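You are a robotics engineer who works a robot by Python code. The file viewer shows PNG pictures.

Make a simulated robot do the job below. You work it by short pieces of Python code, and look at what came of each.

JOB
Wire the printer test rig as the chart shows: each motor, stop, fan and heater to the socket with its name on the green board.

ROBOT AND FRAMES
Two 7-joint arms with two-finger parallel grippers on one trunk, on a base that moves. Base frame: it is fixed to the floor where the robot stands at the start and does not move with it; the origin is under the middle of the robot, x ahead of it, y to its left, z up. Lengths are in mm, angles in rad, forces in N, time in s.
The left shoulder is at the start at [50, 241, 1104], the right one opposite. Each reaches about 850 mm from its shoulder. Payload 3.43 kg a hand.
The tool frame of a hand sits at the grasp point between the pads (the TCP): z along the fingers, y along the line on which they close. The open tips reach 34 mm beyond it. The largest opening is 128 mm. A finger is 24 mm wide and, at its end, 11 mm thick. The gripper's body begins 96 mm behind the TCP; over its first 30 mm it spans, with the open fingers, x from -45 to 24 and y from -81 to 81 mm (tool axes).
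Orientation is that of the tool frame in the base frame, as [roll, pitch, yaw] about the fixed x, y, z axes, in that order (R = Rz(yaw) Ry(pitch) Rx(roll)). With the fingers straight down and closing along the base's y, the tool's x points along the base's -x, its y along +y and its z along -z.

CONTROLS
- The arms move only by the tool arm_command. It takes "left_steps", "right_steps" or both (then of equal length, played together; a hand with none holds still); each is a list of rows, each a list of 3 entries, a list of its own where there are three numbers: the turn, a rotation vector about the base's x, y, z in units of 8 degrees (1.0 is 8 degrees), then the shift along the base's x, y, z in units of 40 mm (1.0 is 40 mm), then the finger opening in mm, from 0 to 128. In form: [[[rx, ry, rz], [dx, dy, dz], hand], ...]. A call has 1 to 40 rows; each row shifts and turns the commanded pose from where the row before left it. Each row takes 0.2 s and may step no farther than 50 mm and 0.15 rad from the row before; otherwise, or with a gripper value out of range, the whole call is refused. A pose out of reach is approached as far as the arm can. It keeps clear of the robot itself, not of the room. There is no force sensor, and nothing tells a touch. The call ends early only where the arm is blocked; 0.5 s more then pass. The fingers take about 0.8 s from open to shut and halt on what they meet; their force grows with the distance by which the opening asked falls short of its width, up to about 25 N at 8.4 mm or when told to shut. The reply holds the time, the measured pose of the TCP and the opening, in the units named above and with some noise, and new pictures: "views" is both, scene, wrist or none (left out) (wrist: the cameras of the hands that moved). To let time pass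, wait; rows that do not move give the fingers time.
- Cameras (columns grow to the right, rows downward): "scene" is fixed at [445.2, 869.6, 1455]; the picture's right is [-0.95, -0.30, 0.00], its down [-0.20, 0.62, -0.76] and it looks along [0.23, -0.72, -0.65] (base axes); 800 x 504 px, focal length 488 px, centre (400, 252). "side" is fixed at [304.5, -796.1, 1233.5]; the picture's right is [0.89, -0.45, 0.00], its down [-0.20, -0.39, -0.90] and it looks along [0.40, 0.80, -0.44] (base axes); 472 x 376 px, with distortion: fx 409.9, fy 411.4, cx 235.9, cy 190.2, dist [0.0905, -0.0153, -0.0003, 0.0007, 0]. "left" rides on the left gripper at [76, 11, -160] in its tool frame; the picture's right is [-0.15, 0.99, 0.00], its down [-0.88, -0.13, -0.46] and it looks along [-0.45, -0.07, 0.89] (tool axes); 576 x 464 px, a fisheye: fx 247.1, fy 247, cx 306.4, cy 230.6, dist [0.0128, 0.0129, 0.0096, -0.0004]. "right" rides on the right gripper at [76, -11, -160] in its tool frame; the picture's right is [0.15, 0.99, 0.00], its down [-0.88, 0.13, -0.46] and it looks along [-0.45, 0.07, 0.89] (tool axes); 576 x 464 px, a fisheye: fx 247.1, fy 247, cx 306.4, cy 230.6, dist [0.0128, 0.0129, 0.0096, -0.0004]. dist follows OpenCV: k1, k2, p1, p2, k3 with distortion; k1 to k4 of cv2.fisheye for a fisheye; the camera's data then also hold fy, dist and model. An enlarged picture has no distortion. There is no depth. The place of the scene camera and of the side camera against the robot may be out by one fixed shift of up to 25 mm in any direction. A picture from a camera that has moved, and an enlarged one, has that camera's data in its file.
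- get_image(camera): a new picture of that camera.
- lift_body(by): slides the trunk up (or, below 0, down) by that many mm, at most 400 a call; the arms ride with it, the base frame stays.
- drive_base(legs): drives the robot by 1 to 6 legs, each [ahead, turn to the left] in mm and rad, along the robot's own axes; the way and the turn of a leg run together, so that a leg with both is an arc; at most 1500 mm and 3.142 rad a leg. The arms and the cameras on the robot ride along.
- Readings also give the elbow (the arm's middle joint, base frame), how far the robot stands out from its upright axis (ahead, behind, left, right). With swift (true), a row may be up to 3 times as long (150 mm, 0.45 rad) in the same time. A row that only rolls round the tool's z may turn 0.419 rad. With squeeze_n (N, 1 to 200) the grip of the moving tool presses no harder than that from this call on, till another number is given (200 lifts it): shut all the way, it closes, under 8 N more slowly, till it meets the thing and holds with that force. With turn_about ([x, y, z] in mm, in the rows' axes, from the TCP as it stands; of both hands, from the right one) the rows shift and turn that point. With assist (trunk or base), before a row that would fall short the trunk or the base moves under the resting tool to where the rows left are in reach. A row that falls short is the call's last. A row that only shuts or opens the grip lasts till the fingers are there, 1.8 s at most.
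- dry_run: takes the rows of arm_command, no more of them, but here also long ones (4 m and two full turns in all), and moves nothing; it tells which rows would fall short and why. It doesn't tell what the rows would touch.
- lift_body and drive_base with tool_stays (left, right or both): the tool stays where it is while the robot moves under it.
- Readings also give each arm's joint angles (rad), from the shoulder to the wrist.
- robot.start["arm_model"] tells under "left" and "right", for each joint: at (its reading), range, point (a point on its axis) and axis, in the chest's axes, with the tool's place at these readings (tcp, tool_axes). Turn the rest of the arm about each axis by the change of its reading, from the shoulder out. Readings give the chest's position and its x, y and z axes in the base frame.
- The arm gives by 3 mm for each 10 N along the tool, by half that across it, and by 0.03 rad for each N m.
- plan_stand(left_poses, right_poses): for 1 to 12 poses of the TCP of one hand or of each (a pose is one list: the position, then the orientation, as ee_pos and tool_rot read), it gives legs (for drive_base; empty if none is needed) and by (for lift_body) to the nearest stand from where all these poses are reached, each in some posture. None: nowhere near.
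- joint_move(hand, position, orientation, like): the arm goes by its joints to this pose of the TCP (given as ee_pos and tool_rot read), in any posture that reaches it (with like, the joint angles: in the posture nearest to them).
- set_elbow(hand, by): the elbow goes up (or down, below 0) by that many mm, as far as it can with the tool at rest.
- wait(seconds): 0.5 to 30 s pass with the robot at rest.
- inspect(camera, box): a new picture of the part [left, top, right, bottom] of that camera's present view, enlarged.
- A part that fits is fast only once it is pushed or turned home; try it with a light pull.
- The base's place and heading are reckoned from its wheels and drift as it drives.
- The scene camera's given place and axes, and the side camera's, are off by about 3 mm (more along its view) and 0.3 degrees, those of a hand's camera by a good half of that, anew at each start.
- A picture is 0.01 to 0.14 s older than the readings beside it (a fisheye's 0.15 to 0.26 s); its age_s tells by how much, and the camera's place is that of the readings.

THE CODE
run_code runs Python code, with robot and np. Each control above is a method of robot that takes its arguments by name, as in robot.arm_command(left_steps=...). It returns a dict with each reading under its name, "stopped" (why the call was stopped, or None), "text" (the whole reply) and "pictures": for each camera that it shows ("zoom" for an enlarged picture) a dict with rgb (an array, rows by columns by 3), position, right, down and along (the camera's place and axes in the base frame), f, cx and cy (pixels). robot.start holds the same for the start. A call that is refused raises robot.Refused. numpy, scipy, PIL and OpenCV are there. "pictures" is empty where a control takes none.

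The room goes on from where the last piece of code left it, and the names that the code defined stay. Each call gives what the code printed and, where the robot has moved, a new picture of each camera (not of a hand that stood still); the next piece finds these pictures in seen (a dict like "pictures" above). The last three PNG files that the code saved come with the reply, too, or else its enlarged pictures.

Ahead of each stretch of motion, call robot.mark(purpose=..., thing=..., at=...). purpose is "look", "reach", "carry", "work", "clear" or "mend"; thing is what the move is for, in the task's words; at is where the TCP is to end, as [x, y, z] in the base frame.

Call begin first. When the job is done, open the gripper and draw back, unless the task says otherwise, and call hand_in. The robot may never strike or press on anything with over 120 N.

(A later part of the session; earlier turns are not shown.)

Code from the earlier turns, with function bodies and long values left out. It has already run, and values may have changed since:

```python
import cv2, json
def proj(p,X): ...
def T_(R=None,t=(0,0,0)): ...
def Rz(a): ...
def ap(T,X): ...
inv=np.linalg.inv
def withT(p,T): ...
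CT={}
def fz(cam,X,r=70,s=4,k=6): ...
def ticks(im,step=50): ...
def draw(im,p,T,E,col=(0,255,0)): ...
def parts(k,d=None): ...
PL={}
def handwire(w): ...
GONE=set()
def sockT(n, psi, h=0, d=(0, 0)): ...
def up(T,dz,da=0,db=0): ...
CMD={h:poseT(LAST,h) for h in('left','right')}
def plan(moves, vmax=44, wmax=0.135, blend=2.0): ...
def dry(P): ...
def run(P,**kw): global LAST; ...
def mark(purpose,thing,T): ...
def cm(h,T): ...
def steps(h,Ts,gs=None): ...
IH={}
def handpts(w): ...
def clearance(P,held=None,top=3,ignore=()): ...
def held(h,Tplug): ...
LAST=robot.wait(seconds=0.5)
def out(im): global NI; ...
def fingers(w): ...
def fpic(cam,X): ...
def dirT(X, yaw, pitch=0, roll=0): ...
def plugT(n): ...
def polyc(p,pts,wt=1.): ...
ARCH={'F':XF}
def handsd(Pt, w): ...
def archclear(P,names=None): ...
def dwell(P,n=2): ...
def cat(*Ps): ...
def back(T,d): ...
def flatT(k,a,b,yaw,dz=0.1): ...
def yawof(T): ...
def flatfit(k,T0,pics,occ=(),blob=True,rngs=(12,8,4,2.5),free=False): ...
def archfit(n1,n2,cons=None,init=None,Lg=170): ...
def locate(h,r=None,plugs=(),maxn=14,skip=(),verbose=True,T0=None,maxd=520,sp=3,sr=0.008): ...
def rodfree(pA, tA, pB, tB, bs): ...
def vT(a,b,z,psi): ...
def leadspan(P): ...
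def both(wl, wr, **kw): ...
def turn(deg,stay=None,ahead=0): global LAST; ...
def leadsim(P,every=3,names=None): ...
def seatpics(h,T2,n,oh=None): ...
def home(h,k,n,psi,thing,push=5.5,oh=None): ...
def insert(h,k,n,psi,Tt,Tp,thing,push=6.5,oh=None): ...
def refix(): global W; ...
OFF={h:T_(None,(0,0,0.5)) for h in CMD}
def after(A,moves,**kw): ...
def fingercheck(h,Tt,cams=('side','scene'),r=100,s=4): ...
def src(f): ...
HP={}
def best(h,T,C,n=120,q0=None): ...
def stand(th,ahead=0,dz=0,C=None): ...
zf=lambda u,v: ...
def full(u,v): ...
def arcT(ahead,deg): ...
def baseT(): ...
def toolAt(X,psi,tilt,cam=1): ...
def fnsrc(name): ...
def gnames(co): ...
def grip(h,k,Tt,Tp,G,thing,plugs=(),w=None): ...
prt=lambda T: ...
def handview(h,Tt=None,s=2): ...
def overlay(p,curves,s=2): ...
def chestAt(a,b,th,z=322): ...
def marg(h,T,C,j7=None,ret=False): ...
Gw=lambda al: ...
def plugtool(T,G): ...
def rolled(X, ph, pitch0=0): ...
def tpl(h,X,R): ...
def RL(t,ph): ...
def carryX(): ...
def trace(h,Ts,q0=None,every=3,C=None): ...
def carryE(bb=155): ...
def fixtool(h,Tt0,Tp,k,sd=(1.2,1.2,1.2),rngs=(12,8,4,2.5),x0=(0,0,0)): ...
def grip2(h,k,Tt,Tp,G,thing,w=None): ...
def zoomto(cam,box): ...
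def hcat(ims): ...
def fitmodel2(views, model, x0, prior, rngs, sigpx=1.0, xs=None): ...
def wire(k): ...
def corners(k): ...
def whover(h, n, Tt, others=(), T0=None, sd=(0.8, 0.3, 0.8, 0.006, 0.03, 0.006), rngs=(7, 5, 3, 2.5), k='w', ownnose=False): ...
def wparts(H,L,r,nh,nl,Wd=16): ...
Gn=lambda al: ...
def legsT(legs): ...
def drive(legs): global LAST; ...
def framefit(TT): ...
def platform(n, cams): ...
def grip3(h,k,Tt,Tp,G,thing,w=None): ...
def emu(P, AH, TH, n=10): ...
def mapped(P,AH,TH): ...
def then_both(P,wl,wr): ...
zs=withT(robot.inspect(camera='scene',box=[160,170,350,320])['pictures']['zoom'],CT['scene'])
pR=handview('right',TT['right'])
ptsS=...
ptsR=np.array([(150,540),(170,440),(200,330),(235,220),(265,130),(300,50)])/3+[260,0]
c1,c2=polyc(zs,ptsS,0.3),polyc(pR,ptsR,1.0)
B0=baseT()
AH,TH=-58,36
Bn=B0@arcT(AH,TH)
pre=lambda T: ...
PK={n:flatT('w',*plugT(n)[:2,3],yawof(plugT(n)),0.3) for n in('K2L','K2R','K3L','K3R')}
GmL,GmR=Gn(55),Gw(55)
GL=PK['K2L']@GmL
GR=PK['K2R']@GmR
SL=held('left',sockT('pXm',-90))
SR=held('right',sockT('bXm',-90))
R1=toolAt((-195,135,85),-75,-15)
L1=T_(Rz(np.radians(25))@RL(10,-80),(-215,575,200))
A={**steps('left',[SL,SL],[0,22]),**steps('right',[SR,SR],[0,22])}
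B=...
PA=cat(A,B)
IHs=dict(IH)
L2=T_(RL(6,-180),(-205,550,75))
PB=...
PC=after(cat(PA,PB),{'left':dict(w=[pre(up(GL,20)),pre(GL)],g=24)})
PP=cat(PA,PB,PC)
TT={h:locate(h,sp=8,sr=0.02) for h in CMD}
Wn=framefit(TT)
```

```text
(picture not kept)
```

```python
W=Wn
for h in CMD: OFF[h]=T_(None,(0,0,0.7))
P=dwell(plan({'right':dict(w=[cm('right',up(GR,22))],g=22),'left':dict(w=[L2],g=24)})); clearance(P); archclear(P); t=dry(P); assert 'every row' in t
mark('reach','right plug of the black lead for the Z MOTOR',GR)
run(P)
def measureR(n):
    Tt=locate('right',sp=1.2,sr=0.003); X=ap(plugT(n),(0,0,-8)); occ=[ap(Tt,o) for o in fingers(LAST['right_gripper_width'])]
    Tp=flatfit(PL[n][0],plugT(n),[fpic('side',X)],occ,blob=False,rngs=(8,5,3,2.5)); i1=flatfit.ims[0]
    Tp=flatT(PL[n][0],Tp[0,3],Tp[1,3],yawof(Tp),0.25); Tt=fixtool('right',Tt,Tp,PL[n][0],sd=np.maximum(locate.sd,0.5)); out(i1)
    fingercheck('right',Tt,cams=('side',),r=70,s=5); return Tt,Tp
Tt,Tp=measureR('K2R')
```

```text
clearance {'r body': (87.6, 'table', 7), 'r cam': (53.5, 'table', 13), 'r wrist': (110.4, 'table', 7), 'r fing': (23.1, 'table', 7), 'l body': (201.3, 'table', 13), 'l cam': (258.3, 'table', 13), 'l wrist': (272.4, 'table', 13), 'l fing': (73.3, 'table', 13)}
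  between hands 114
near arches {}
rows 14 | every row is in reach
right t 205.2 rig [-195.1  150.6   17.4] err [ 0.5  1.4 -1.5] 0.32deg w 21.8 q [ 1.61 -0.01 -2.2   1.46 -1.11  1.86  0.33] elbow [-115.  109.  323.] chest z 1108.5
left t 205.2 rig [-204.9  549.7   77.6] err [ 0.1 -0.3  2.6] 0.19deg w 24.1 q [ 1.86  0.53 -2.04  1.52 -1.4   1.31  1.91] elbow [-487.  595.  395.] chest z 1108.5
right located by LbXm(0) 
  sd [0.98 0.78 0.57]  tool-vs-reading [-0.86 -1.17  0.01] [-0.01  0.01 -0.07]
plug at [-194.61  112.34  -28.19] yaw -89.1 pitch 0.2 roll -0.0
tool shift [0.8  0.73 0.52]
at 205 s; pictures: scene, right, left, side, o100.png, o101.png, o102.png
```

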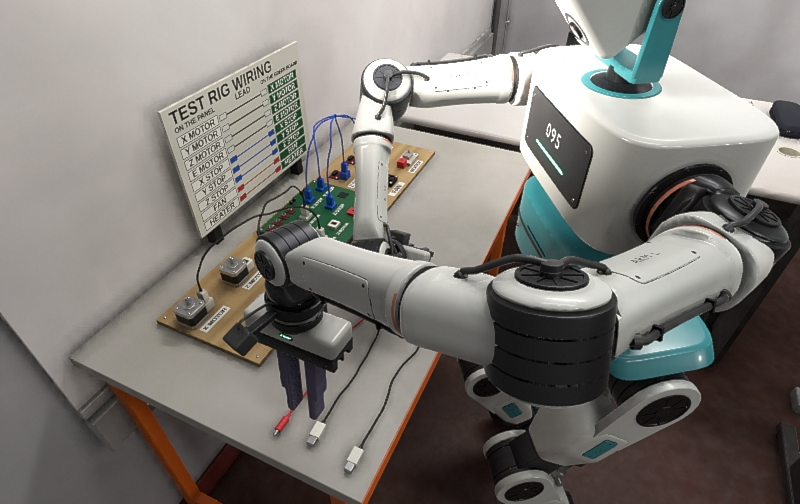

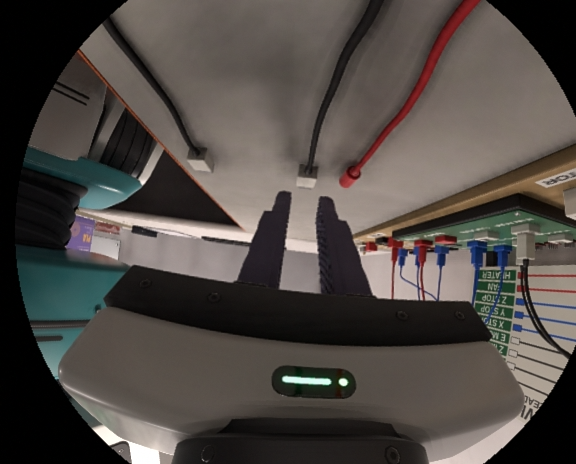

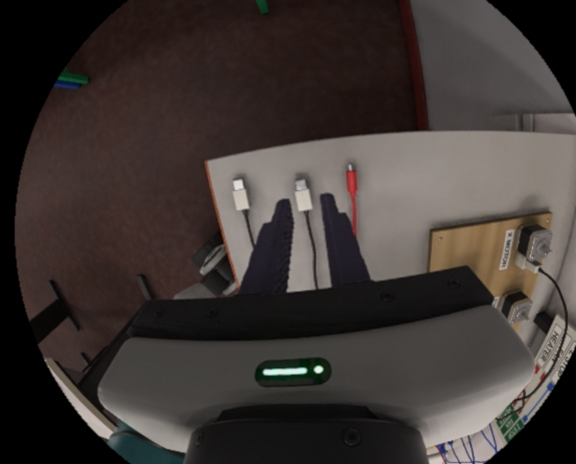

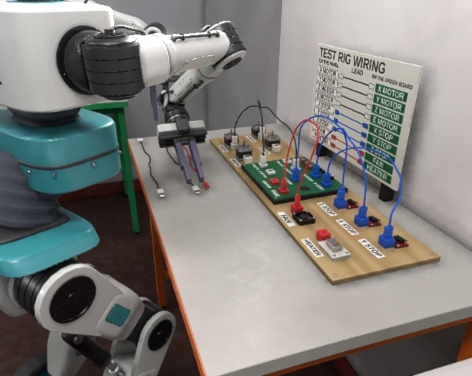

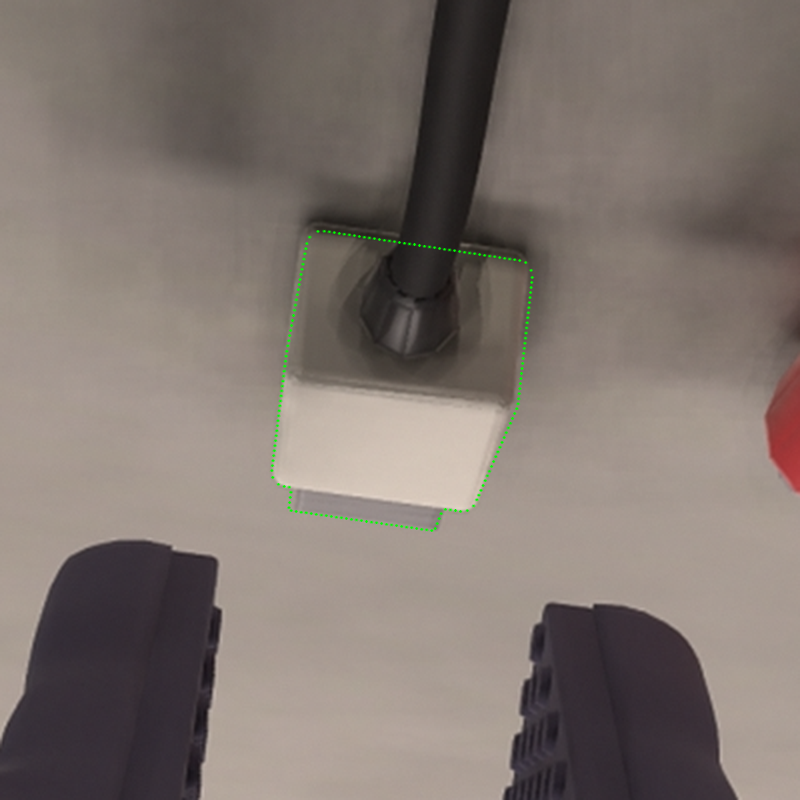

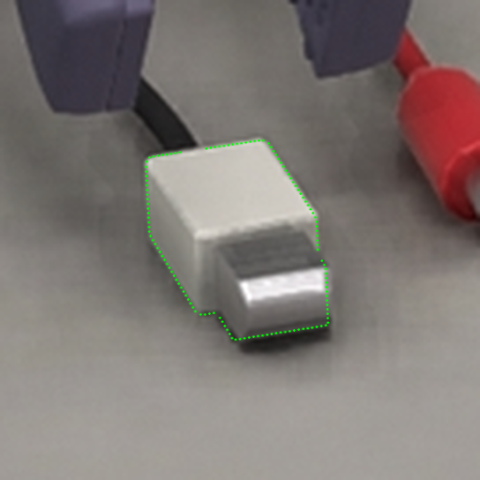

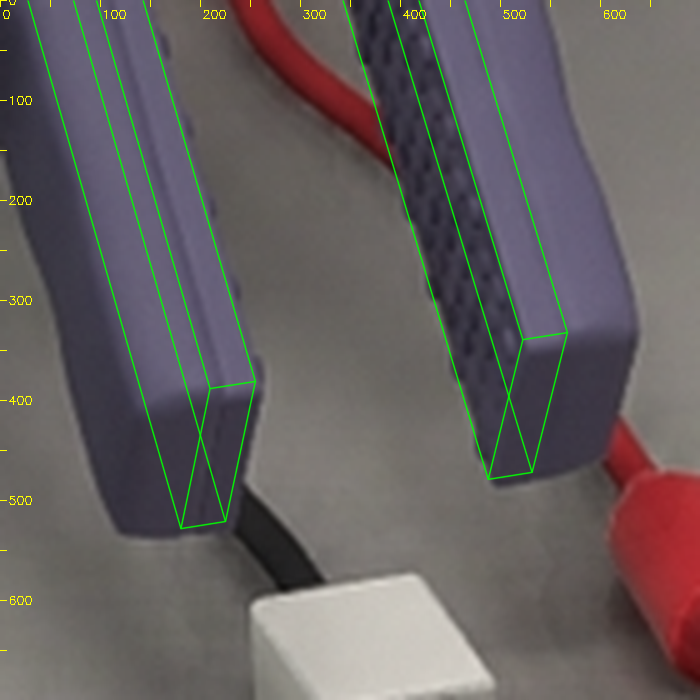

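```python
Tt=T_(None,(0.15,-0.5,-0.3))@Tt; Tp=flatT('w',Tp[0,3],Tp[1,3],yawof(Tp),0.4); Tg=Tp@GmR
assert 'every row' in dry(steps('right',[up(Tg,10),up(Tg,3),Tg]))
TT['right']=grip3('right','w',Tt,Tp,GmR,'right plug of the black lead for the Z MOTOR'); GONE.add('K2R')
assert 14<LAST['right_gripper_width']<16
RH=held('right',dirT((-194.5,137,-12),-90,52)); Rm_=held('right',dirT((-194.5,120,-18),-89.5,20))
P=dwell(plan({'right':dict(w=[cm('right',Rm_),cm('right',RH)]),'left':dict(w=[cm('left',up(GL,22))],g=24,delay=4)})); clearance(P,{'right':'w'}); t=dry(P); assert 'every row' in t
mark('reach','left plug of the black lead for the Z MOTOR',GL)
run(P)
def measureL(n):
    k=PL[n][0]; Tt=locate('left',sp=1.2,sr=0.003); X=ap(plugT(n),(0,0,-8)); occ=[ap(Tt,o) for o in fingers(LAST['left_gripper_width'])]
    Tp=flatfit(k,plugT(n),[fpic('scene',X)],occ,blob=False,rngs=(12,8,5,3,2.5))
    Tp=flatT(k,Tp[0,3],Tp[1,3],yawof(Tp),0.25); Tt=fixtool('left',Tt,Tp,k); q=fz('scene',ap(Tp,(0,0,-8))+[0,0,10],120,3)
    im=draw(q['rgb'].copy(),q,Tt,handwire(LAST['left_gripper_width']))
    for u,v in proj(q,ap(Tp,corners(k) if k!='r' else np.vstack(parts(k))[::3])): cv2.circle(im,(int(u),int(v)),2,(255,0,255),-1)
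    out(im); return Tt,Tp
Tt,Tp=measureL('K2L')
```

```text
rows 3 | every row is in reach
right offset [-0.42 -0.57  1.3 ] [ 0.07  0.15 -0.2 ]
right t 207.2 rig [-194.5  149.    -4.8] err [ 1.3  1.1 -2.4] 0.39deg w 15.0 q [ 1.57 -0.01 -2.22  1.43 -1.13  1.83  0.33] elbow [-117.  110.  308.] chest z 1108.5
in hand: change [-0.08 -0.01  0.06] [ 0.1  -0.21 -0.04] sd [0.18 0.12 0.63 0.31 0.25 0.3 ]
vs nominal [-0.14 -0.04  0.06]
clearance {'r body': (70.3, 'table', 0), 'r cam': (38.9, 'table', 0), 'r wrist': (95.6, 'table', 0), 'r fing': (2.4, 'table', 0), 'r plug': (1.0, 'table', 0), 'l body': (78.8, 'table', 14), 'l cam': (180.5, 'table', 14), 'l wrist': (110.4, 'table', 12), 'l fing': (23.1, 'table', 12)}
  between hands 57
rows 15 | every row is in reach
right t 210.3 rig [-196.1  140.9   31.3] err [-1.   1.5 -1.3] 0.13deg w 15.0 q [ 1.87  0.67 -2.1   2.28 -1.58  1.21  0.56] elbow [-65. -92. 386.] chest z 1108.3
left t 210.3 rig [-209.4  520.9   19.5] err [-0.7  0.6  0.6] 0.37deg w 24.1 q [ 1.69  0.01 -2.28  1.55 -1.94  1.69  2.64] elbow [-366.  489.  349.] chest z 1108.3
left located by  
  sd [1.2 1.2 1.2]  tool-vs-reading [0. 0. 0.] [0. 0. 0.]
plug at [-210.49  554.77  -28.11] yaw 93.9 pitch -0.2 roll -0.0
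tool shift [ 1.03 -0.96 -0.82]
at 210 s; pictures: scene, right, left, side, o103.png, o104.png, o105.png
```

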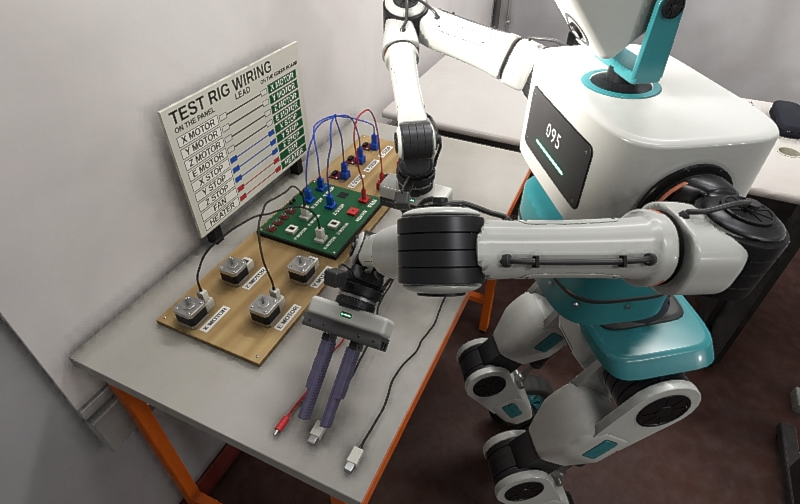

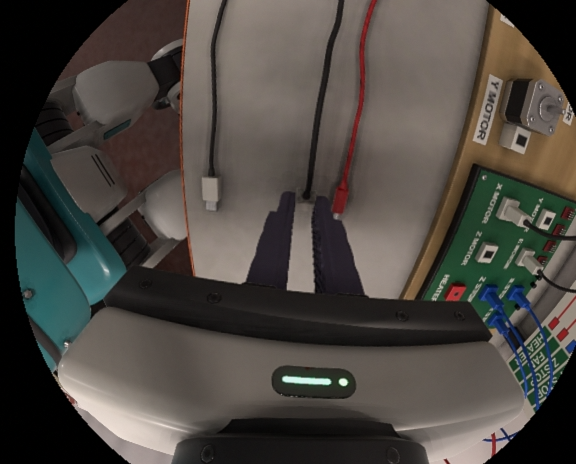

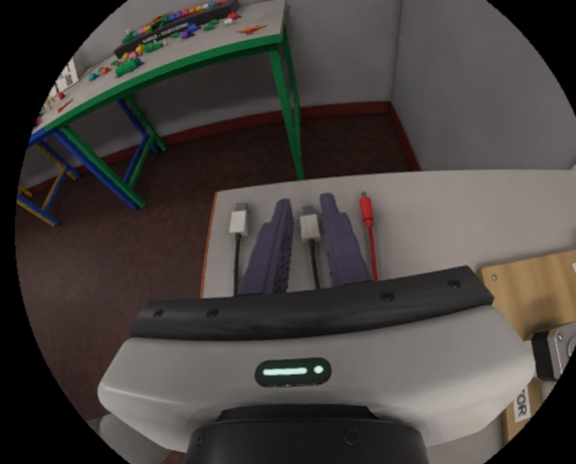

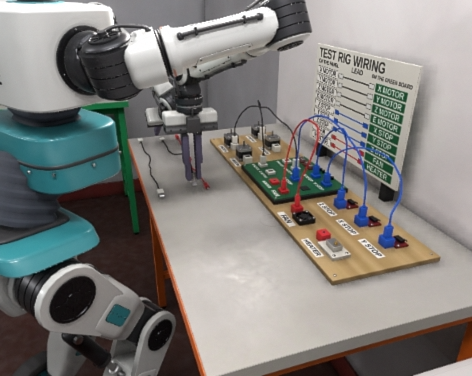

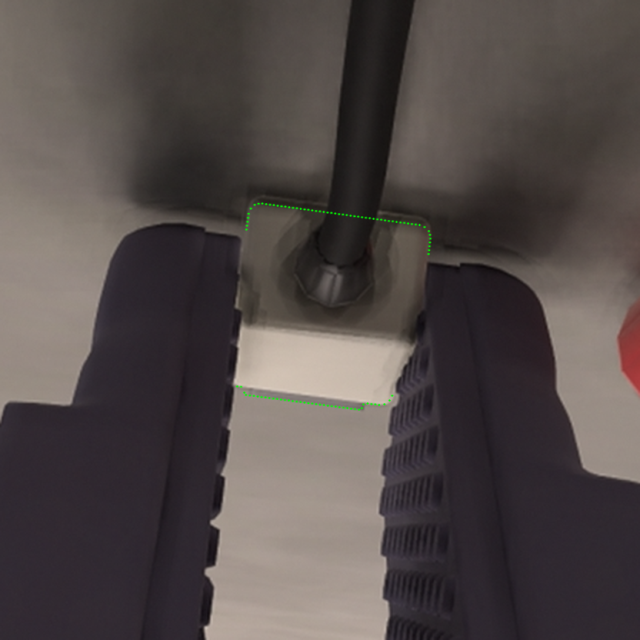

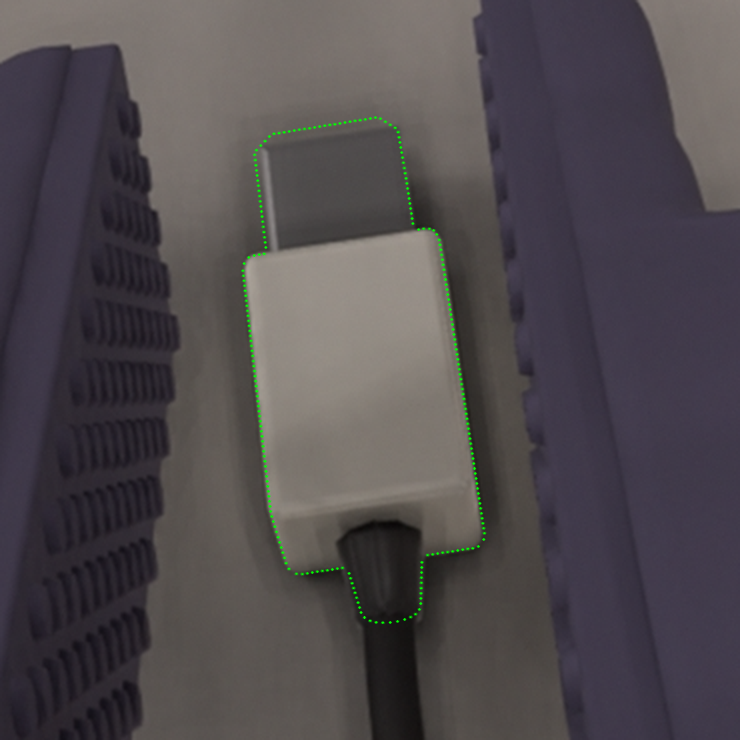

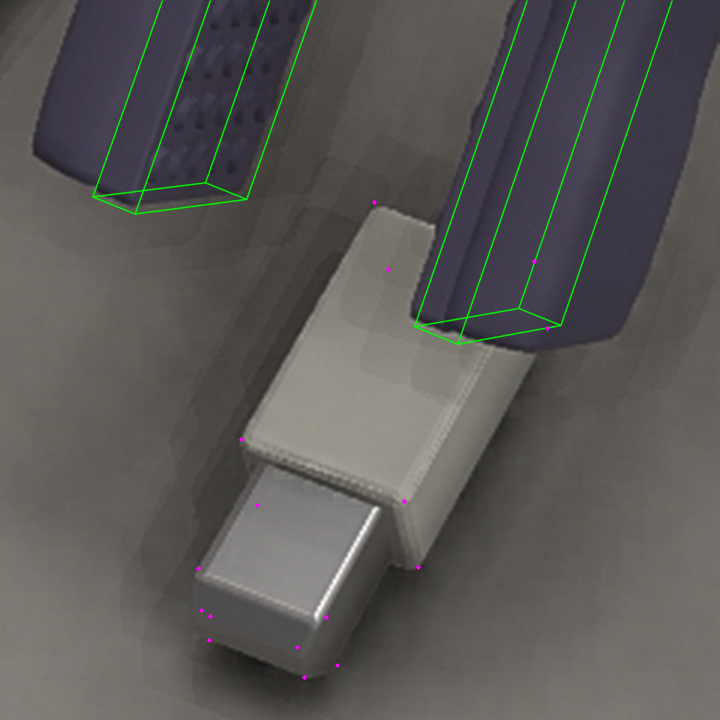

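```python
Tt=T_(None,(0.1,-0.2,0.4))@Tt; Tp=flatT('w',Tp[0,3],Tp[1,3],yawof(Tp),0.4); Tg=Tp@GmL
assert 'every row' in dry(steps('left',[up(Tg,10),up(Tg,3),Tg]))
TT['left']=grip3('left','w',Tt,Tp,GmL,'left plug of the black lead for the Z MOTOR'); GONE.add('K2L')
assert 14<LAST['left_gripper_width']<16
for h in CMD: OFF[h]=T_(None,(0,0,0.5))
wl=[tpl('left',X,RL(t_,ph)) for X,t_,ph in(((-208,538,0),50,-174),((-178,500,48),42,-135),((-120,465,95),37,-65),((-70,435,125),35,0))]
wr=[held('right',dirT(X,-90,p_)) for X,p_ in(((-192,152,5),58),((-178,175,35),68),((-158,195,60),80),((-140,200,75),88))]
P=both(wl,wr); leadspan(P); archclear(P); clearance(P,{'left':'w','right':'w'})
AH,TH=56,-38
wl2=[held('left',vT(a,b,z,-90)) for a,b,z in((-25,385,175),(70,320,178),(118,302,115))]
wr2=[held('right',vT(a,b,z,-90)) for a,b,z in((-105,175,95),(-30,150,100),(12,143,76))]
P2=then_both(P,wl2+[held('left',sockT('pZm',-90,18.5))],wr2+[held('right',sockT('bZm',-90,18.5))]); leadspan(P2); leadsim(P2,2); archclear(P2); clearance(P2,{'left':'w','right':'w'})
PP=cat(P,emu(P,AH,TH),mapped(P2,AH,TH)); dry(PP); Q=trace('left',PP['left'][0],every=8); Q=trace('right',PP['right'][0],every=8)
```

```text
rows 3 | every row is in reach
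left offset [-0.34  0.68 -0.15] [0.28 0.13 0.2 ]
left t 211.9 rig [-208.2  518.8   -2.6] err [ 0.1 -0.8  1.2] 0.21deg w 15.1 q [ 1.63 -0.02 -2.3   1.48 -1.95  1.69  2.66] elbow [-362.  482.  326.] chest z 1108.3
in hand: change [-0.37  0.26 -0.01] [-0.33 -0.07  0.04] sd [0.48 0.09 0.31 0.22 0.44 0.31]
vs nominal [-0.39  0.35 -0.01]
span [367. 352. 336. 325. 315. 305. 296. 288. 283. 280. 276. 273. 270. 267. 264. 261. 259. 258. 256. 255. 254. 253. 252. 251. 250. 250. 249.]
near arches {}
clearance {'l body': (62.4, 'table', 0), 'l cam': (163.6, 'table', 0), 'l wrist': (95.0, 'table', 0), 'l fing': (5.5, 'table', 0), 'l plug': (4.3, 'table', 0), 'r body': (159.4, 'plug bXm', 0), 'r cam': (206.8, 'shaft pYm', 0), 'r wrist': (231.1, 'plug bXm', 0), 'r fing': (34.4, 'table', 0), 'r plug': (13.6, 'table', 0)}
  between hands 41
span [248. 244. 239. 231. 222. 214. 205. 199. 198. 204. 209. 210.]
[(0, 258, {'F': 243, 'Zs': 244, 'Ys': 331, 'Xs': 299, 'E': 128, 'X': 142}), (2, 289, {'F': 212, 'Zs': 211, 'Ys': 300, 'Xs': 267, 'E': 111, 'X': 113}), (4, 304, {'F': 174, 'Zs': 164, 'Ys': 255, 'Xs': 220, 'E': 90, 'X': 84}), (6, 293, {'F': 147, 'Zs': 122, 'Ys': 213, 'Xs': 174, 'E': 82, 'X': 68}), (8, 246, {'F': 133, 'Zs': 94, 'Ys': 180, 'Xs': 140, 'E': 63, 'X': 53}), (10, 191, {'F': 117, 'Zs': 76, 'Ys': 159, 'Xs': 123, 'E': 59, 'X': 56}), (11, 184, {'F': 115, 'Zs': 75, 'Ys': 157, 'Xs': 121, 'E': 55, 'X': 57})]
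near arches {('l', 'E', 'body'): (-3, 11), ('r', 'Zs', 'body'): (-18, 10), ('r', 'F', 'body'): (-5, 10), ('r', 'F', 'wrist'): (0, 10), ('r', 'Zs', 'fing'): (23, 11), ('r', 'Zs', 'wrist'): (17, 11), ('r', 'F', 'fing'): (24, 11), ('r', 'Xs', 'body'): (29, 11)}
clearance {'l body': (34.0, 'chart', 8), 'l cam': (73.9, 'chart', 8), 'l wrist': (61.4, 'chart', 8), 'l fing': (16.7, 'motor pZm', 11), 'l plug': (5.5, 'pZm', 11), 'r body': (88.4, 'plug bF', 11), 'r cam': (173.0, 'plug bZs', 11), 'r wrist': (140.7, 'plug bF', 11), 'r fing': (20.1, 'bZm', 11), 'r plug': (5.5, 'bZm', 11)}
  between hands 28
rows 49 | every row is in reach
0 [ 1.64 -0.01 -2.29  1.5  -1.94  1.68  2.63] 0.0
8 [ 1.87  0.01 -2.12  1.55 -1.71  1.6   1.53] 0.0
16 [ 1.9  -0.1  -2.05  1.29 -1.59  1.62  0.31] 0.0
24 [ 1.88 -0.26 -2.01  0.96 -1.55  1.66 -0.91] 0.0
32 [ 2.03  0.34 -2.08  1.65 -1.49  1.73 -0.6 ] 0.0
40 [ 2.14  0.47 -2.1   1.64 -1.37  1.85 -0.52] 0.0
48 [ 1.66  0.03 -2.18  0.8  -1.51  1.65 -0.77] 0.0
0 [ 1.87  0.69 -2.1   2.29 -1.59  1.2   0.55] 0.0
8 [ 1.94  0.91 -2.03  2.37 -1.64  1.07  0.46] 0.0
16 [ 1.94  1.07 -2.02  2.4  -1.68  0.95  0.36] 0.0
24 [ 1.93  1.2  -2.02  2.4  -1.69  0.86  0.23] 0.0
32 [ 1.84  0.66 -1.91  2.16 -1.54  0.74  0.1 ] 0.0
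40 [ 1.74  0.45 -1.75  1.86 -1.26  0.85 -0.36] 0.0
48 [ 1.51  0.44 -1.73  1.44 -1.15  0.93 -0.83] 0.0
at 212 s; pictures: scene, left, side, o106.png
```

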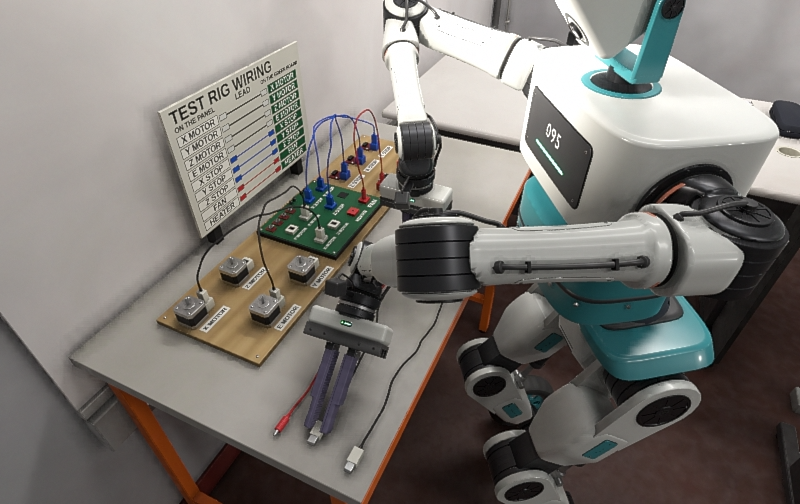

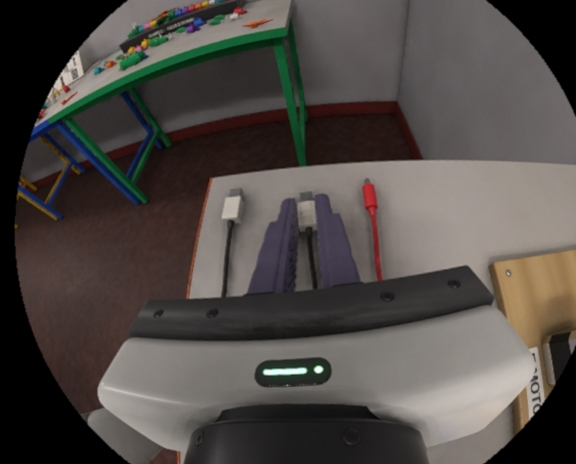

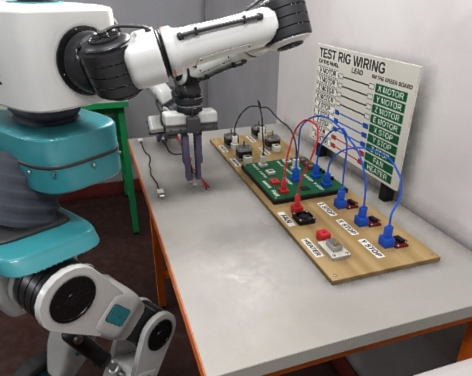

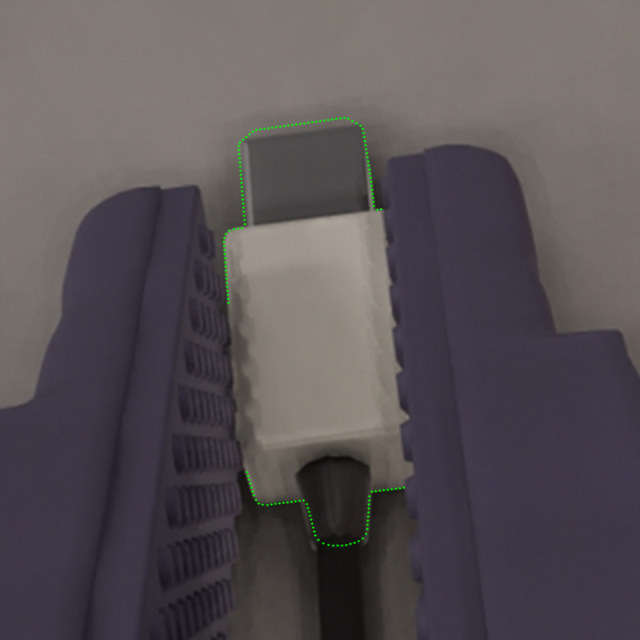

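```python
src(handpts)
def handgap(P):
    o=[]
    for i,(A_,B_) in enumerate(zip(P['left'][0],P['right'][0])):
        m=(1e9,)
        for pn,X in handpts(16).items():
            for qn,d in handsd(ap(inv(B_)@A_,X),16).items():
                if d.min()<m[0]: m=(round(float(d.min())),pn,qn)
        o.append((i,)+m)
    print(o)
handgap(P); handgap(P2)
```

```text
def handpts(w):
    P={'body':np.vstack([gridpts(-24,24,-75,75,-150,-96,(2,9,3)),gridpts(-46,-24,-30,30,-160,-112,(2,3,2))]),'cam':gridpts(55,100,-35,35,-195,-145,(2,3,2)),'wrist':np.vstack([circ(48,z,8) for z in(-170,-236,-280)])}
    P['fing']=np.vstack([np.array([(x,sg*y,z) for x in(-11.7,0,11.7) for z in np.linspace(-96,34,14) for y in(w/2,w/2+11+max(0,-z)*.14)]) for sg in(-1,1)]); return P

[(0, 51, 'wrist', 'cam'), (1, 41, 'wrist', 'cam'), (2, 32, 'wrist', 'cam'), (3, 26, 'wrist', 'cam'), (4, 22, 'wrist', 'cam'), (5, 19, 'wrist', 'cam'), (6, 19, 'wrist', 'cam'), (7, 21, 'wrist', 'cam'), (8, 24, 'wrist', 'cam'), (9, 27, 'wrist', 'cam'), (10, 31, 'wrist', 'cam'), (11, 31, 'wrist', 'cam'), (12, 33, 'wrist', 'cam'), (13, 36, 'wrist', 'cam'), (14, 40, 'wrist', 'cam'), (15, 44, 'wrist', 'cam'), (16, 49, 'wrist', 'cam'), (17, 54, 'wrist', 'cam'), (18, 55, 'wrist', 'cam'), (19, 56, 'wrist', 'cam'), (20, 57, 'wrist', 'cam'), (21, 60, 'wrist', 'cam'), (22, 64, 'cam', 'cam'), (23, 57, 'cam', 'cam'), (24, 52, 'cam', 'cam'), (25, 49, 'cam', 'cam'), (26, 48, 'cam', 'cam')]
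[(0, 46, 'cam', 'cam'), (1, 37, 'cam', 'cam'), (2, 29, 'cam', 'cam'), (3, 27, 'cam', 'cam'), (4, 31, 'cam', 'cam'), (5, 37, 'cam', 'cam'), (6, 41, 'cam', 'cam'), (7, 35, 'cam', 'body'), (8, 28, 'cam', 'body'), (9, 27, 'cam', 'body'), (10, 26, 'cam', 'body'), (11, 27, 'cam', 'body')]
at 212 s; pictures: none, as the robot has not moved
```

```python
wl=[tpl('left',X,RL(t_,ph)) for X,t_,ph in(((-208,538,2),45,-174),((-172,502,52),33,-135),((-112,468,100),32,-65),((-62,440,130),35,0))]
wr=[held('right',dirT(X,-90,p_)) for X,p_ in(((-186,152,5),62),((-168,175,32),77),((-152,192,55),86),((-140,196,68),90))]
P=both(wl,wr); leadspan(P); archclear(P); handgap(P)
assert 'every row' in dry(cat(P,emu(P,AH,TH)))
mark('carry','black lead to the Z MOTOR sockets',held('left',sockT('pZm',-90,18.5)))
run(P)
r=turn(TH,stay='both',ahead=AH); print(r['stopped'])
TT={h:locate(h,sp=8,sr=0.02) for h in CMD}; Wn=framefit(TT); out(np.zeros((8,8,3),np.uint8))
```

```text
span [369. 358. 344. 334. 325. 316. 308. 301. 295. 292. 288. 285. 283. 280. 278. 275. 273. 271. 270. 269. 268. 268. 267. 266. 265. 264. 264. 264.]
near arches {}
[(0, 52, 'wrist', 'cam'), (1, 48, 'wrist', 'cam'), (2, 48, 'wrist', 'cam'), (3, 57, 'wrist', 'cam'), (4, 67, 'wrist', 'cam'), (5, 75, 'wrist', 'cam'), (6, 85, 'wrist', 'cam'), (7, 96, 'wrist', 'cam'), (8, 102, 'wrist', 'cam'), (9, 103, 'wrist', 'cam'), (10, 105, 'wrist', 'cam'), (11, 106, 'wrist', 'cam'), (12, 104, 'wrist', 'cam'), (13, 104, 'wrist', 'cam'), (14, 105, 'wrist', 'cam'), (15, 106, 'wrist', 'cam'), (16, 108, 'wrist', 'cam'), (17, 111, 'wrist', 'cam'), (18, 111, 'wrist', 'cam'), (19, 107, 'wrist', 'cam'), (20, 104, 'wrist', 'cam'), (21, 95, 'cam', 'cam'), (22, 86, 'cam', 'cam'), (23, 77, 'cam', 'cam'), (24, 69, 'cam', 'cam'), (25, 63, 'cam', 'cam'), (26, 60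, 'cam', 'cam'), (27, 60, 'cam', 'cam')]
rows 38 | every row is in reach
left t 217.9 rig [-61.  415.9 166.9] err [0.7 0.4 0.5] 0.34deg w 15.1 q [ 1.86 -0.29 -1.98  0.85 -1.58  1.68 -1.1 ] elbow [-337.  395.  400.] chest z 1108.4
right t 217.9 rig [-139.8  171.4  104.1] err [ 0.2 -0.4 -0.5] 0.32deg w 15.0 q [ 1.91  1.26 -2.05  2.41 -1.72  0.79  0.19] elbow [-118. -258.  353.] chest z 1108.4
left t 224.1 rig [-60.2 411.6 168.3] err [0. 0. 0.] 0.00deg w 15.1 q [ 2.16  0.76 -2.17  1.99 -1.49  1.81 -0.43] elbow [-199.  533.  444.] chest z 1108.3
right t 224.1 rig [-140.4  169.6  103.8] err [0. 0. 0.] 0.00deg w 15.0 q [ 1.77  0.37 -1.86  2.01 -1.45  0.7  -0.08] elbow [-178. -254.  376.] chest z 1108.3
heading in rig -5.1 [-490.75  114.07  324.3 ]
None
left located by Lm380(0) Lm320(0) 
  sd [2.83 3.7  2.27]  tool-vs-reading [ 0.59 -0.12 -0.46] [-0.02 -0.06  0.11]
right located by pYm(1) bYm(0) LbXm(0) pZm(0) Lm260(0) LbYm(0) Lm380(0) Lm320(0) Lm440(0) 
  sd [0.18 0.2  0.38]  tool-vs-reading [-0.12 -1.33 -0.48] [0.1  0.01 0.05]
frame change [-0.54  0.62] -0.060136917804012986 res [-0.5 -0.6 -0.3  0.5  0.6  0.1]
at 224 s; pictures: scene, right, left, side, o107.png
```

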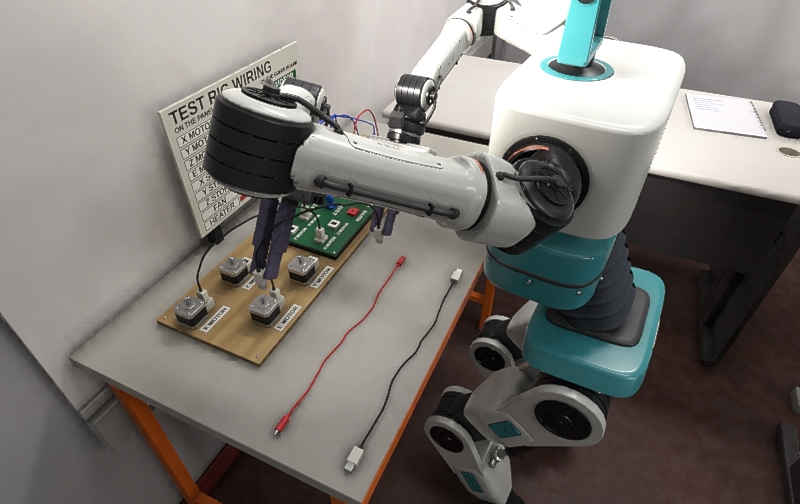

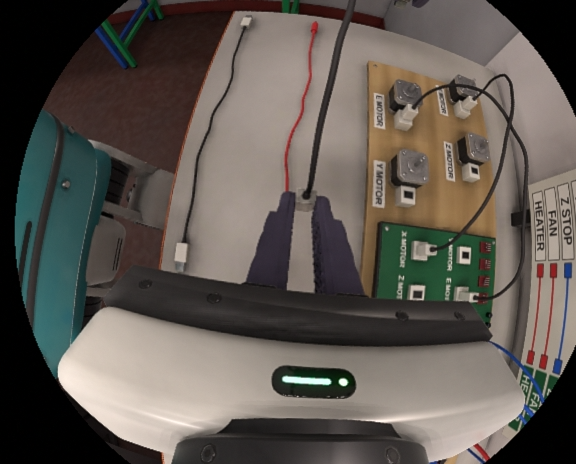

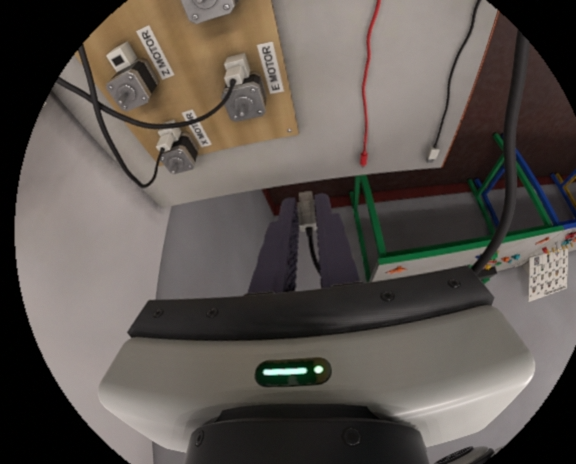

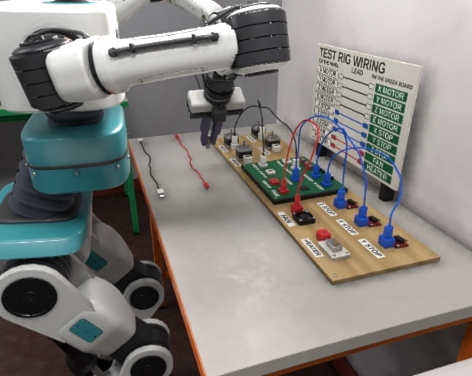

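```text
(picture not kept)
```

```python
W=Wn
pR=handview('right',TT['right']); pL=handview('left',TT['left'])
def refit(name,n1,n2,obs):
    cs=[polyc(p,np.array(pts,float),w) for p,pts,w in obs]; ARCH[name]=archfit(n1,n2,cons=lambda X:np.concatenate([c(X) for c in cs]),init=ARCH.get(name)); print(name,np.round(ARCH[name][::4]).astype(int).tolist())
refit('X','bXm','pXm',[(pR,[(452,242),(472,222),(497,175),(510,120),(510,85),(498,76),(482,90)],1.),(pL,[(146,185),(120,158),(97,105),(83,50)],1.)])
refit('E','bEm','pEm',[(pR,[(497,297),(515,283),(527,240),(525,180),(510,130),(480,93),(440,87),(421,103)],1.),(pL,[(226,93),(205,115),(160,126),(100,108),(60,80)],1.)])
out(np.hstack([overlay(pL,ARCH.values(),1.7),overlay(pR,ARCH.values(),1.7)]))
for h in CMD: OFF[h]=T_(None,(0,0.3,0.5))
wl2=[held('left',vT(a,b,z,-90)) for a,b,z in((-15,395,172),(80,330,176),(130,303,120),(126,301,62))]
wr2=[held('right',vT(a,b,z,-90)) for a,b,z in((-115,175,80),(-55,150,90),(0,143,84),(12,141,58))]
P=both(wl2,wr2); leadspan(P); archclear(P); clearance(P,{'left':'w','right':'w'}); handgap(P)
def plugarch(P,h):
    o={}
    for i,T in enumerate(P[h][0]):
        X=ap(inv(W)@T@IH[h],np.array([(0,0,z) for z in(-30,-15,0,13)]))
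        for n,Y in ARCH.items():
            d=np.linalg.norm(X[:,None]-Y[None],axis=2).min()
            if d<o.get(n,(60,))[0]: o[n]=(round(float(d)),i)
    print(h,'plug to arches',o)
plugarch(P,'left'); plugarch(P,'right'); dry(P)
```

```text
X [[15, 170, 30], [20, 185, 75], [28, 219, 107], [38, 262, 125], [52, 306, 134], [69, 351, 130], [87, 390, 111], [105, 414, 74], [115, 420, 28]]
E [[90, 115, 30], [93, 126, 76], [90, 165, 102], [84, 212, 112], [76, 258, 118], [58, 302, 120], [30, 339, 110], [4, 357, 75], [-5, 360, 28]]
span [262. 260. 256. 250. 243. 233. 217. 205. 198. 196.]
near arches {('l', 'E', 'fing'): (26, 9), ('r', 'Zs', 'body'): (11, 9), ('r', 'F', 'body'): (20, 9), ('r', 'F', 'wrist'): (27, 9)}
clearance {'l body': (23.5, 'chart', 8), 'l cam': (63.4, 'chart', 8), 'l wrist': (50.9, 'chart', 8), 'l fing': (47.5, 'shaft pZm', 9), 'l plug': (29.5, 'shaft pZm', 9), 'r body': (127.3, 'plug bZs', 9), 'r cam': (177.6, 'chart', 9), 'r wrist': (164.7, 'chart', 9), 'r fing': (44.0, 'plug bXm', 9), 'r plug': (24.3, 'plug bXm', 9)}
  between hands 18
[(0, 55, 'cam', 'cam'), (1, 51, 'cam', 'cam'), (2, 52, 'cam', 'cam'), (3, 57, 'cam', 'cam'), (4, 66, 'cam', 'cam'), (5, 67, 'cam', 'body'), (6, 47, 'cam', 'body'), (7, 28, 'cam', 'body'), (8, 15, 'cam', 'body'), (9, 11, 'cam', 'body')]
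left plug to arches {'E': (49, 5), 'X': (30, 4)}
right plug to arches {'X': (30, 9)}
rows 10 | every row is in reach
at 224 s; pictures: scene, side, o108.png
```

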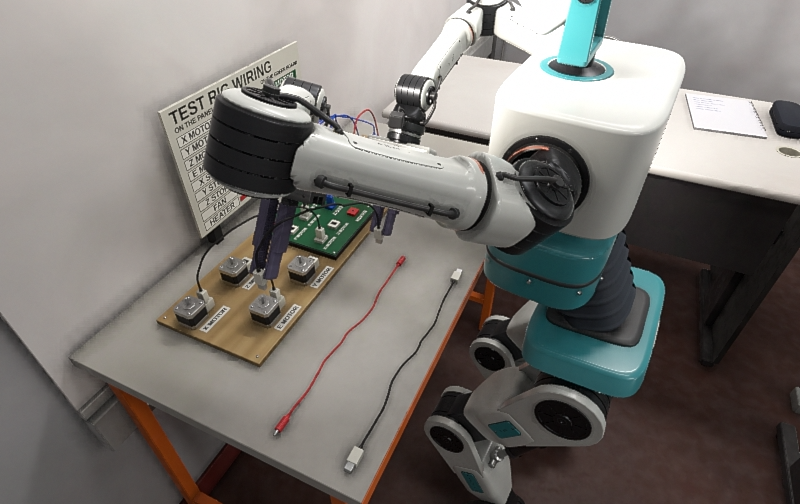

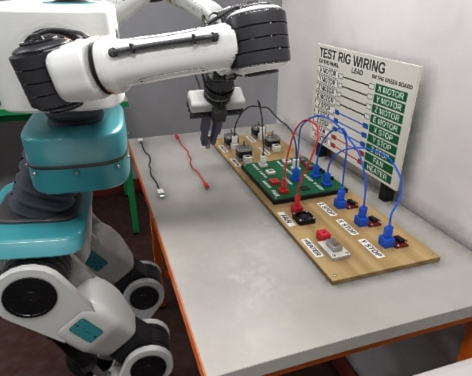

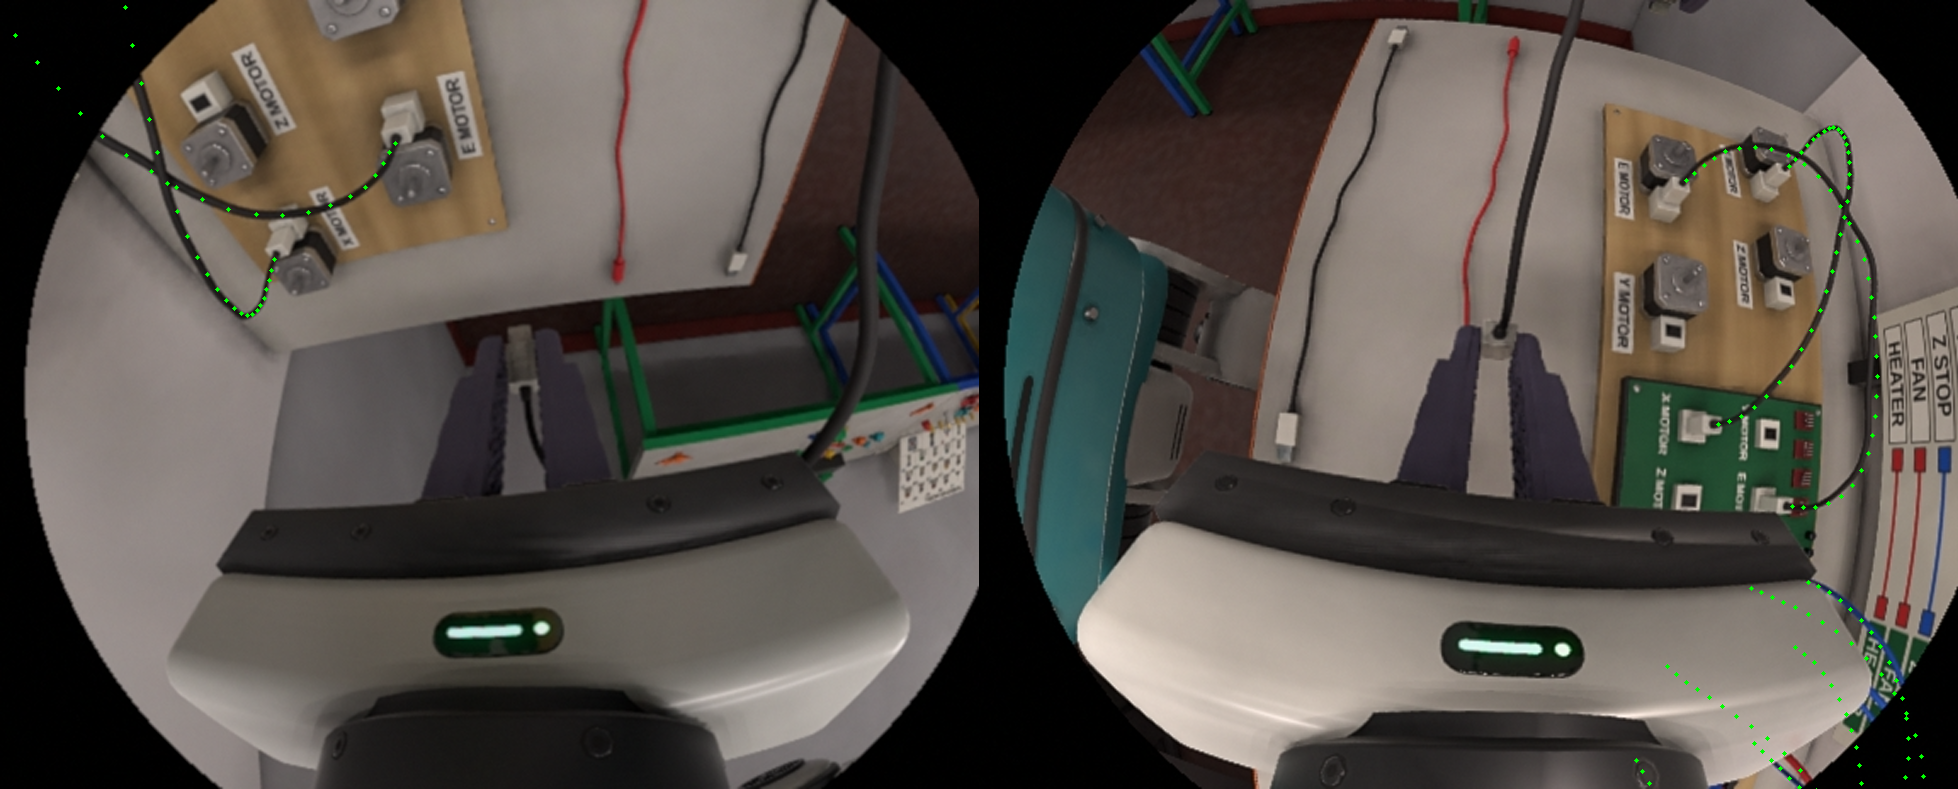

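```python
wl2=[held('left',vT(a,b,z,-90)) for a,b,z in((-15,395,172),(80,330,178),(130,303,120),(126,301,55))]
wr2=[held('right',vT(a,b,z,-90)) for a,b,z in((-115,175,80),(-70,150,88),(-22,140,84),(5,136,60))]
P1=both(wl2,wr2)
P2={**steps('left',[held('left',vT(a,b,z,-90)) for a,b,z in((123,300,40),(119,300,28),(116,300,20),(115,300,16.5))]),
    **steps('right',[held('right',vT(a,b,z,-90)) for a,b,z in((11,132,44),(14,124,30),(15,118,21),(15,115,18.5))])}
P=dwell(cat(P1,P2)); leadspan(P); archclear(P); clearance(P,{'left':'w','right':'w'}); handgap(P); plugarch(P,'left'); plugarch(P,'right'); assert 'every row' in dry(P)
run(P)
TT={'right':locate('right'),'left':locate('left',sr=0.003)}
HP['right']=whover('right','bZm',TT['right'],[('side','sides'),('scene',True)],T0=IH['right']@T_(None,(-0.5,0,0.5)),sd=(0.8,0.3,0.8,0.006,0.02,0.006),rngs=(6,4,3,2.5))
HP['left']=whover('left','pZm',TT['left'],[('scene',True),('right','sides')],ownnose='sides')
```

```text
span [262. 260. 258. 254. 252. 247. 238. 226. 214. 207. 205. 202. 205. 208. 210. 210. 210.]
near arches {('l', 'E', 'fing'): (11, 14), ('l', 'E', 'body'): (8, 16), ('l', 'X', 'body'): (23, 16), ('r', 'F', 'body'): (-10, 12), ('r', 'Zs', 'body'): (-19, 13), ('r', 'F', 'wrist'): (0, 12), ('r', 'Zs', 'fing'): (23, 13), ('r', 'Zs', 'wrist'): (17, 16), ('r', 'F', 'fing'): (24, 14), ('r', 'Xs', 'body'): (29, 14)}
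clearance {'l body': (22.5, 'chart', 8), 'l cam': (62.4, 'chart', 8), 'l wrist': (49.9, 'chart', 8), 'l fing': (16.7, 'motor pZm', 14), 'l plug': (5.5, 'pZm', 16), 'r body': (88.4, 'plug bF', 16), 'r cam': (173.0, 'plug bZs', 16), 'r wrist': (140.7, 'plug bF', 16), 'r fing': (20.1, 'bZm', 14), 'r plug': (5.5, 'bZm', 16)}
  between hands 23
[(0, 55, 'cam', 'cam'), (1, 51, 'cam', 'cam'), (2, 52, 'cam', 'cam'), (3, 60, 'cam', 'cam'), (4, 73, 'cam', 'cam'), (5, 82, 'cam', 'body'), (6, 69, 'cam', 'body'), (7, 54, 'cam', 'body'), (8, 35, 'cam', 'body'), (9, 20, 'cam', 'body'), (10, 16, 'cam', 'body'), (11, 12, 'cam', 'body'), (12, 19, 'cam', 'body'), (13, 25, 'cam', 'body'), (14, 27, 'cam', 'body'), (15, 27, 'cam', 'body'), (16, 27, 'cam', 'body')]
left plug to arches {'E': (51, 6), 'X': (29, 5)}
right plug to arches {'X': (37, 10)}
rows 17 | every row is in reach
left t 228.0 rig [113.9 277.7  52.8] err [-1.   2.  -0.1] 0.16deg w 15.1 q [ 1.66  0.06 -2.16  0.83 -1.53  1.65 -0.76] elbow [-110.  324.  342.] chest z 1108.2
right t 228.0 rig [14.4 91.7 55.3] err [-0.5  0.6  0.2] 0.19deg w 15.0 q [ 1.52  0.41 -1.74  1.42 -1.14  0.93 -0.84] elbow [-176. -262.  308.] chest z 1108.2
right located by bYm(1) pYm(0) LbEm(1) LbXm(0) LbYm(0) Lm260(0) Lm320(0) Lm380(0) 
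  sd [0.17 0.09 0.26]  tool-vs-reading [ 0.49 -0.02 -0.48] [ 0.03  0.01 -0.08]
left located by bYm(0) LbYm(5) pYm(0) pZm(0) Lm320(1) 
  sd [0.05 0.05 0.1 ]  tool-vs-reading [ 1.12 -0.38 -0.77] [ 0.02 -0.08 -0.01]
in hand: change [ 0.14  0.03 -1.27] [0.01 1.92 0.  ] sd [0.06 0.06 0.17 0.29 0.44 0.29]
nose - socket [-0.09  0.12  6.47] axis [ 0.03 -2.08] psi -90.1
in hand: change [-1.15 -0.21  0.74] [ 0.11  0.19 -0.06] sd [0.15 0.08 0.09 0.22 0.73 0.31]
nose - socket [0.36 2.8  4.32] axis [ 0.32 -0.26] psi -90.0
at 228 s; pictures: scene, right, left, side, o109.png, o110.png
```

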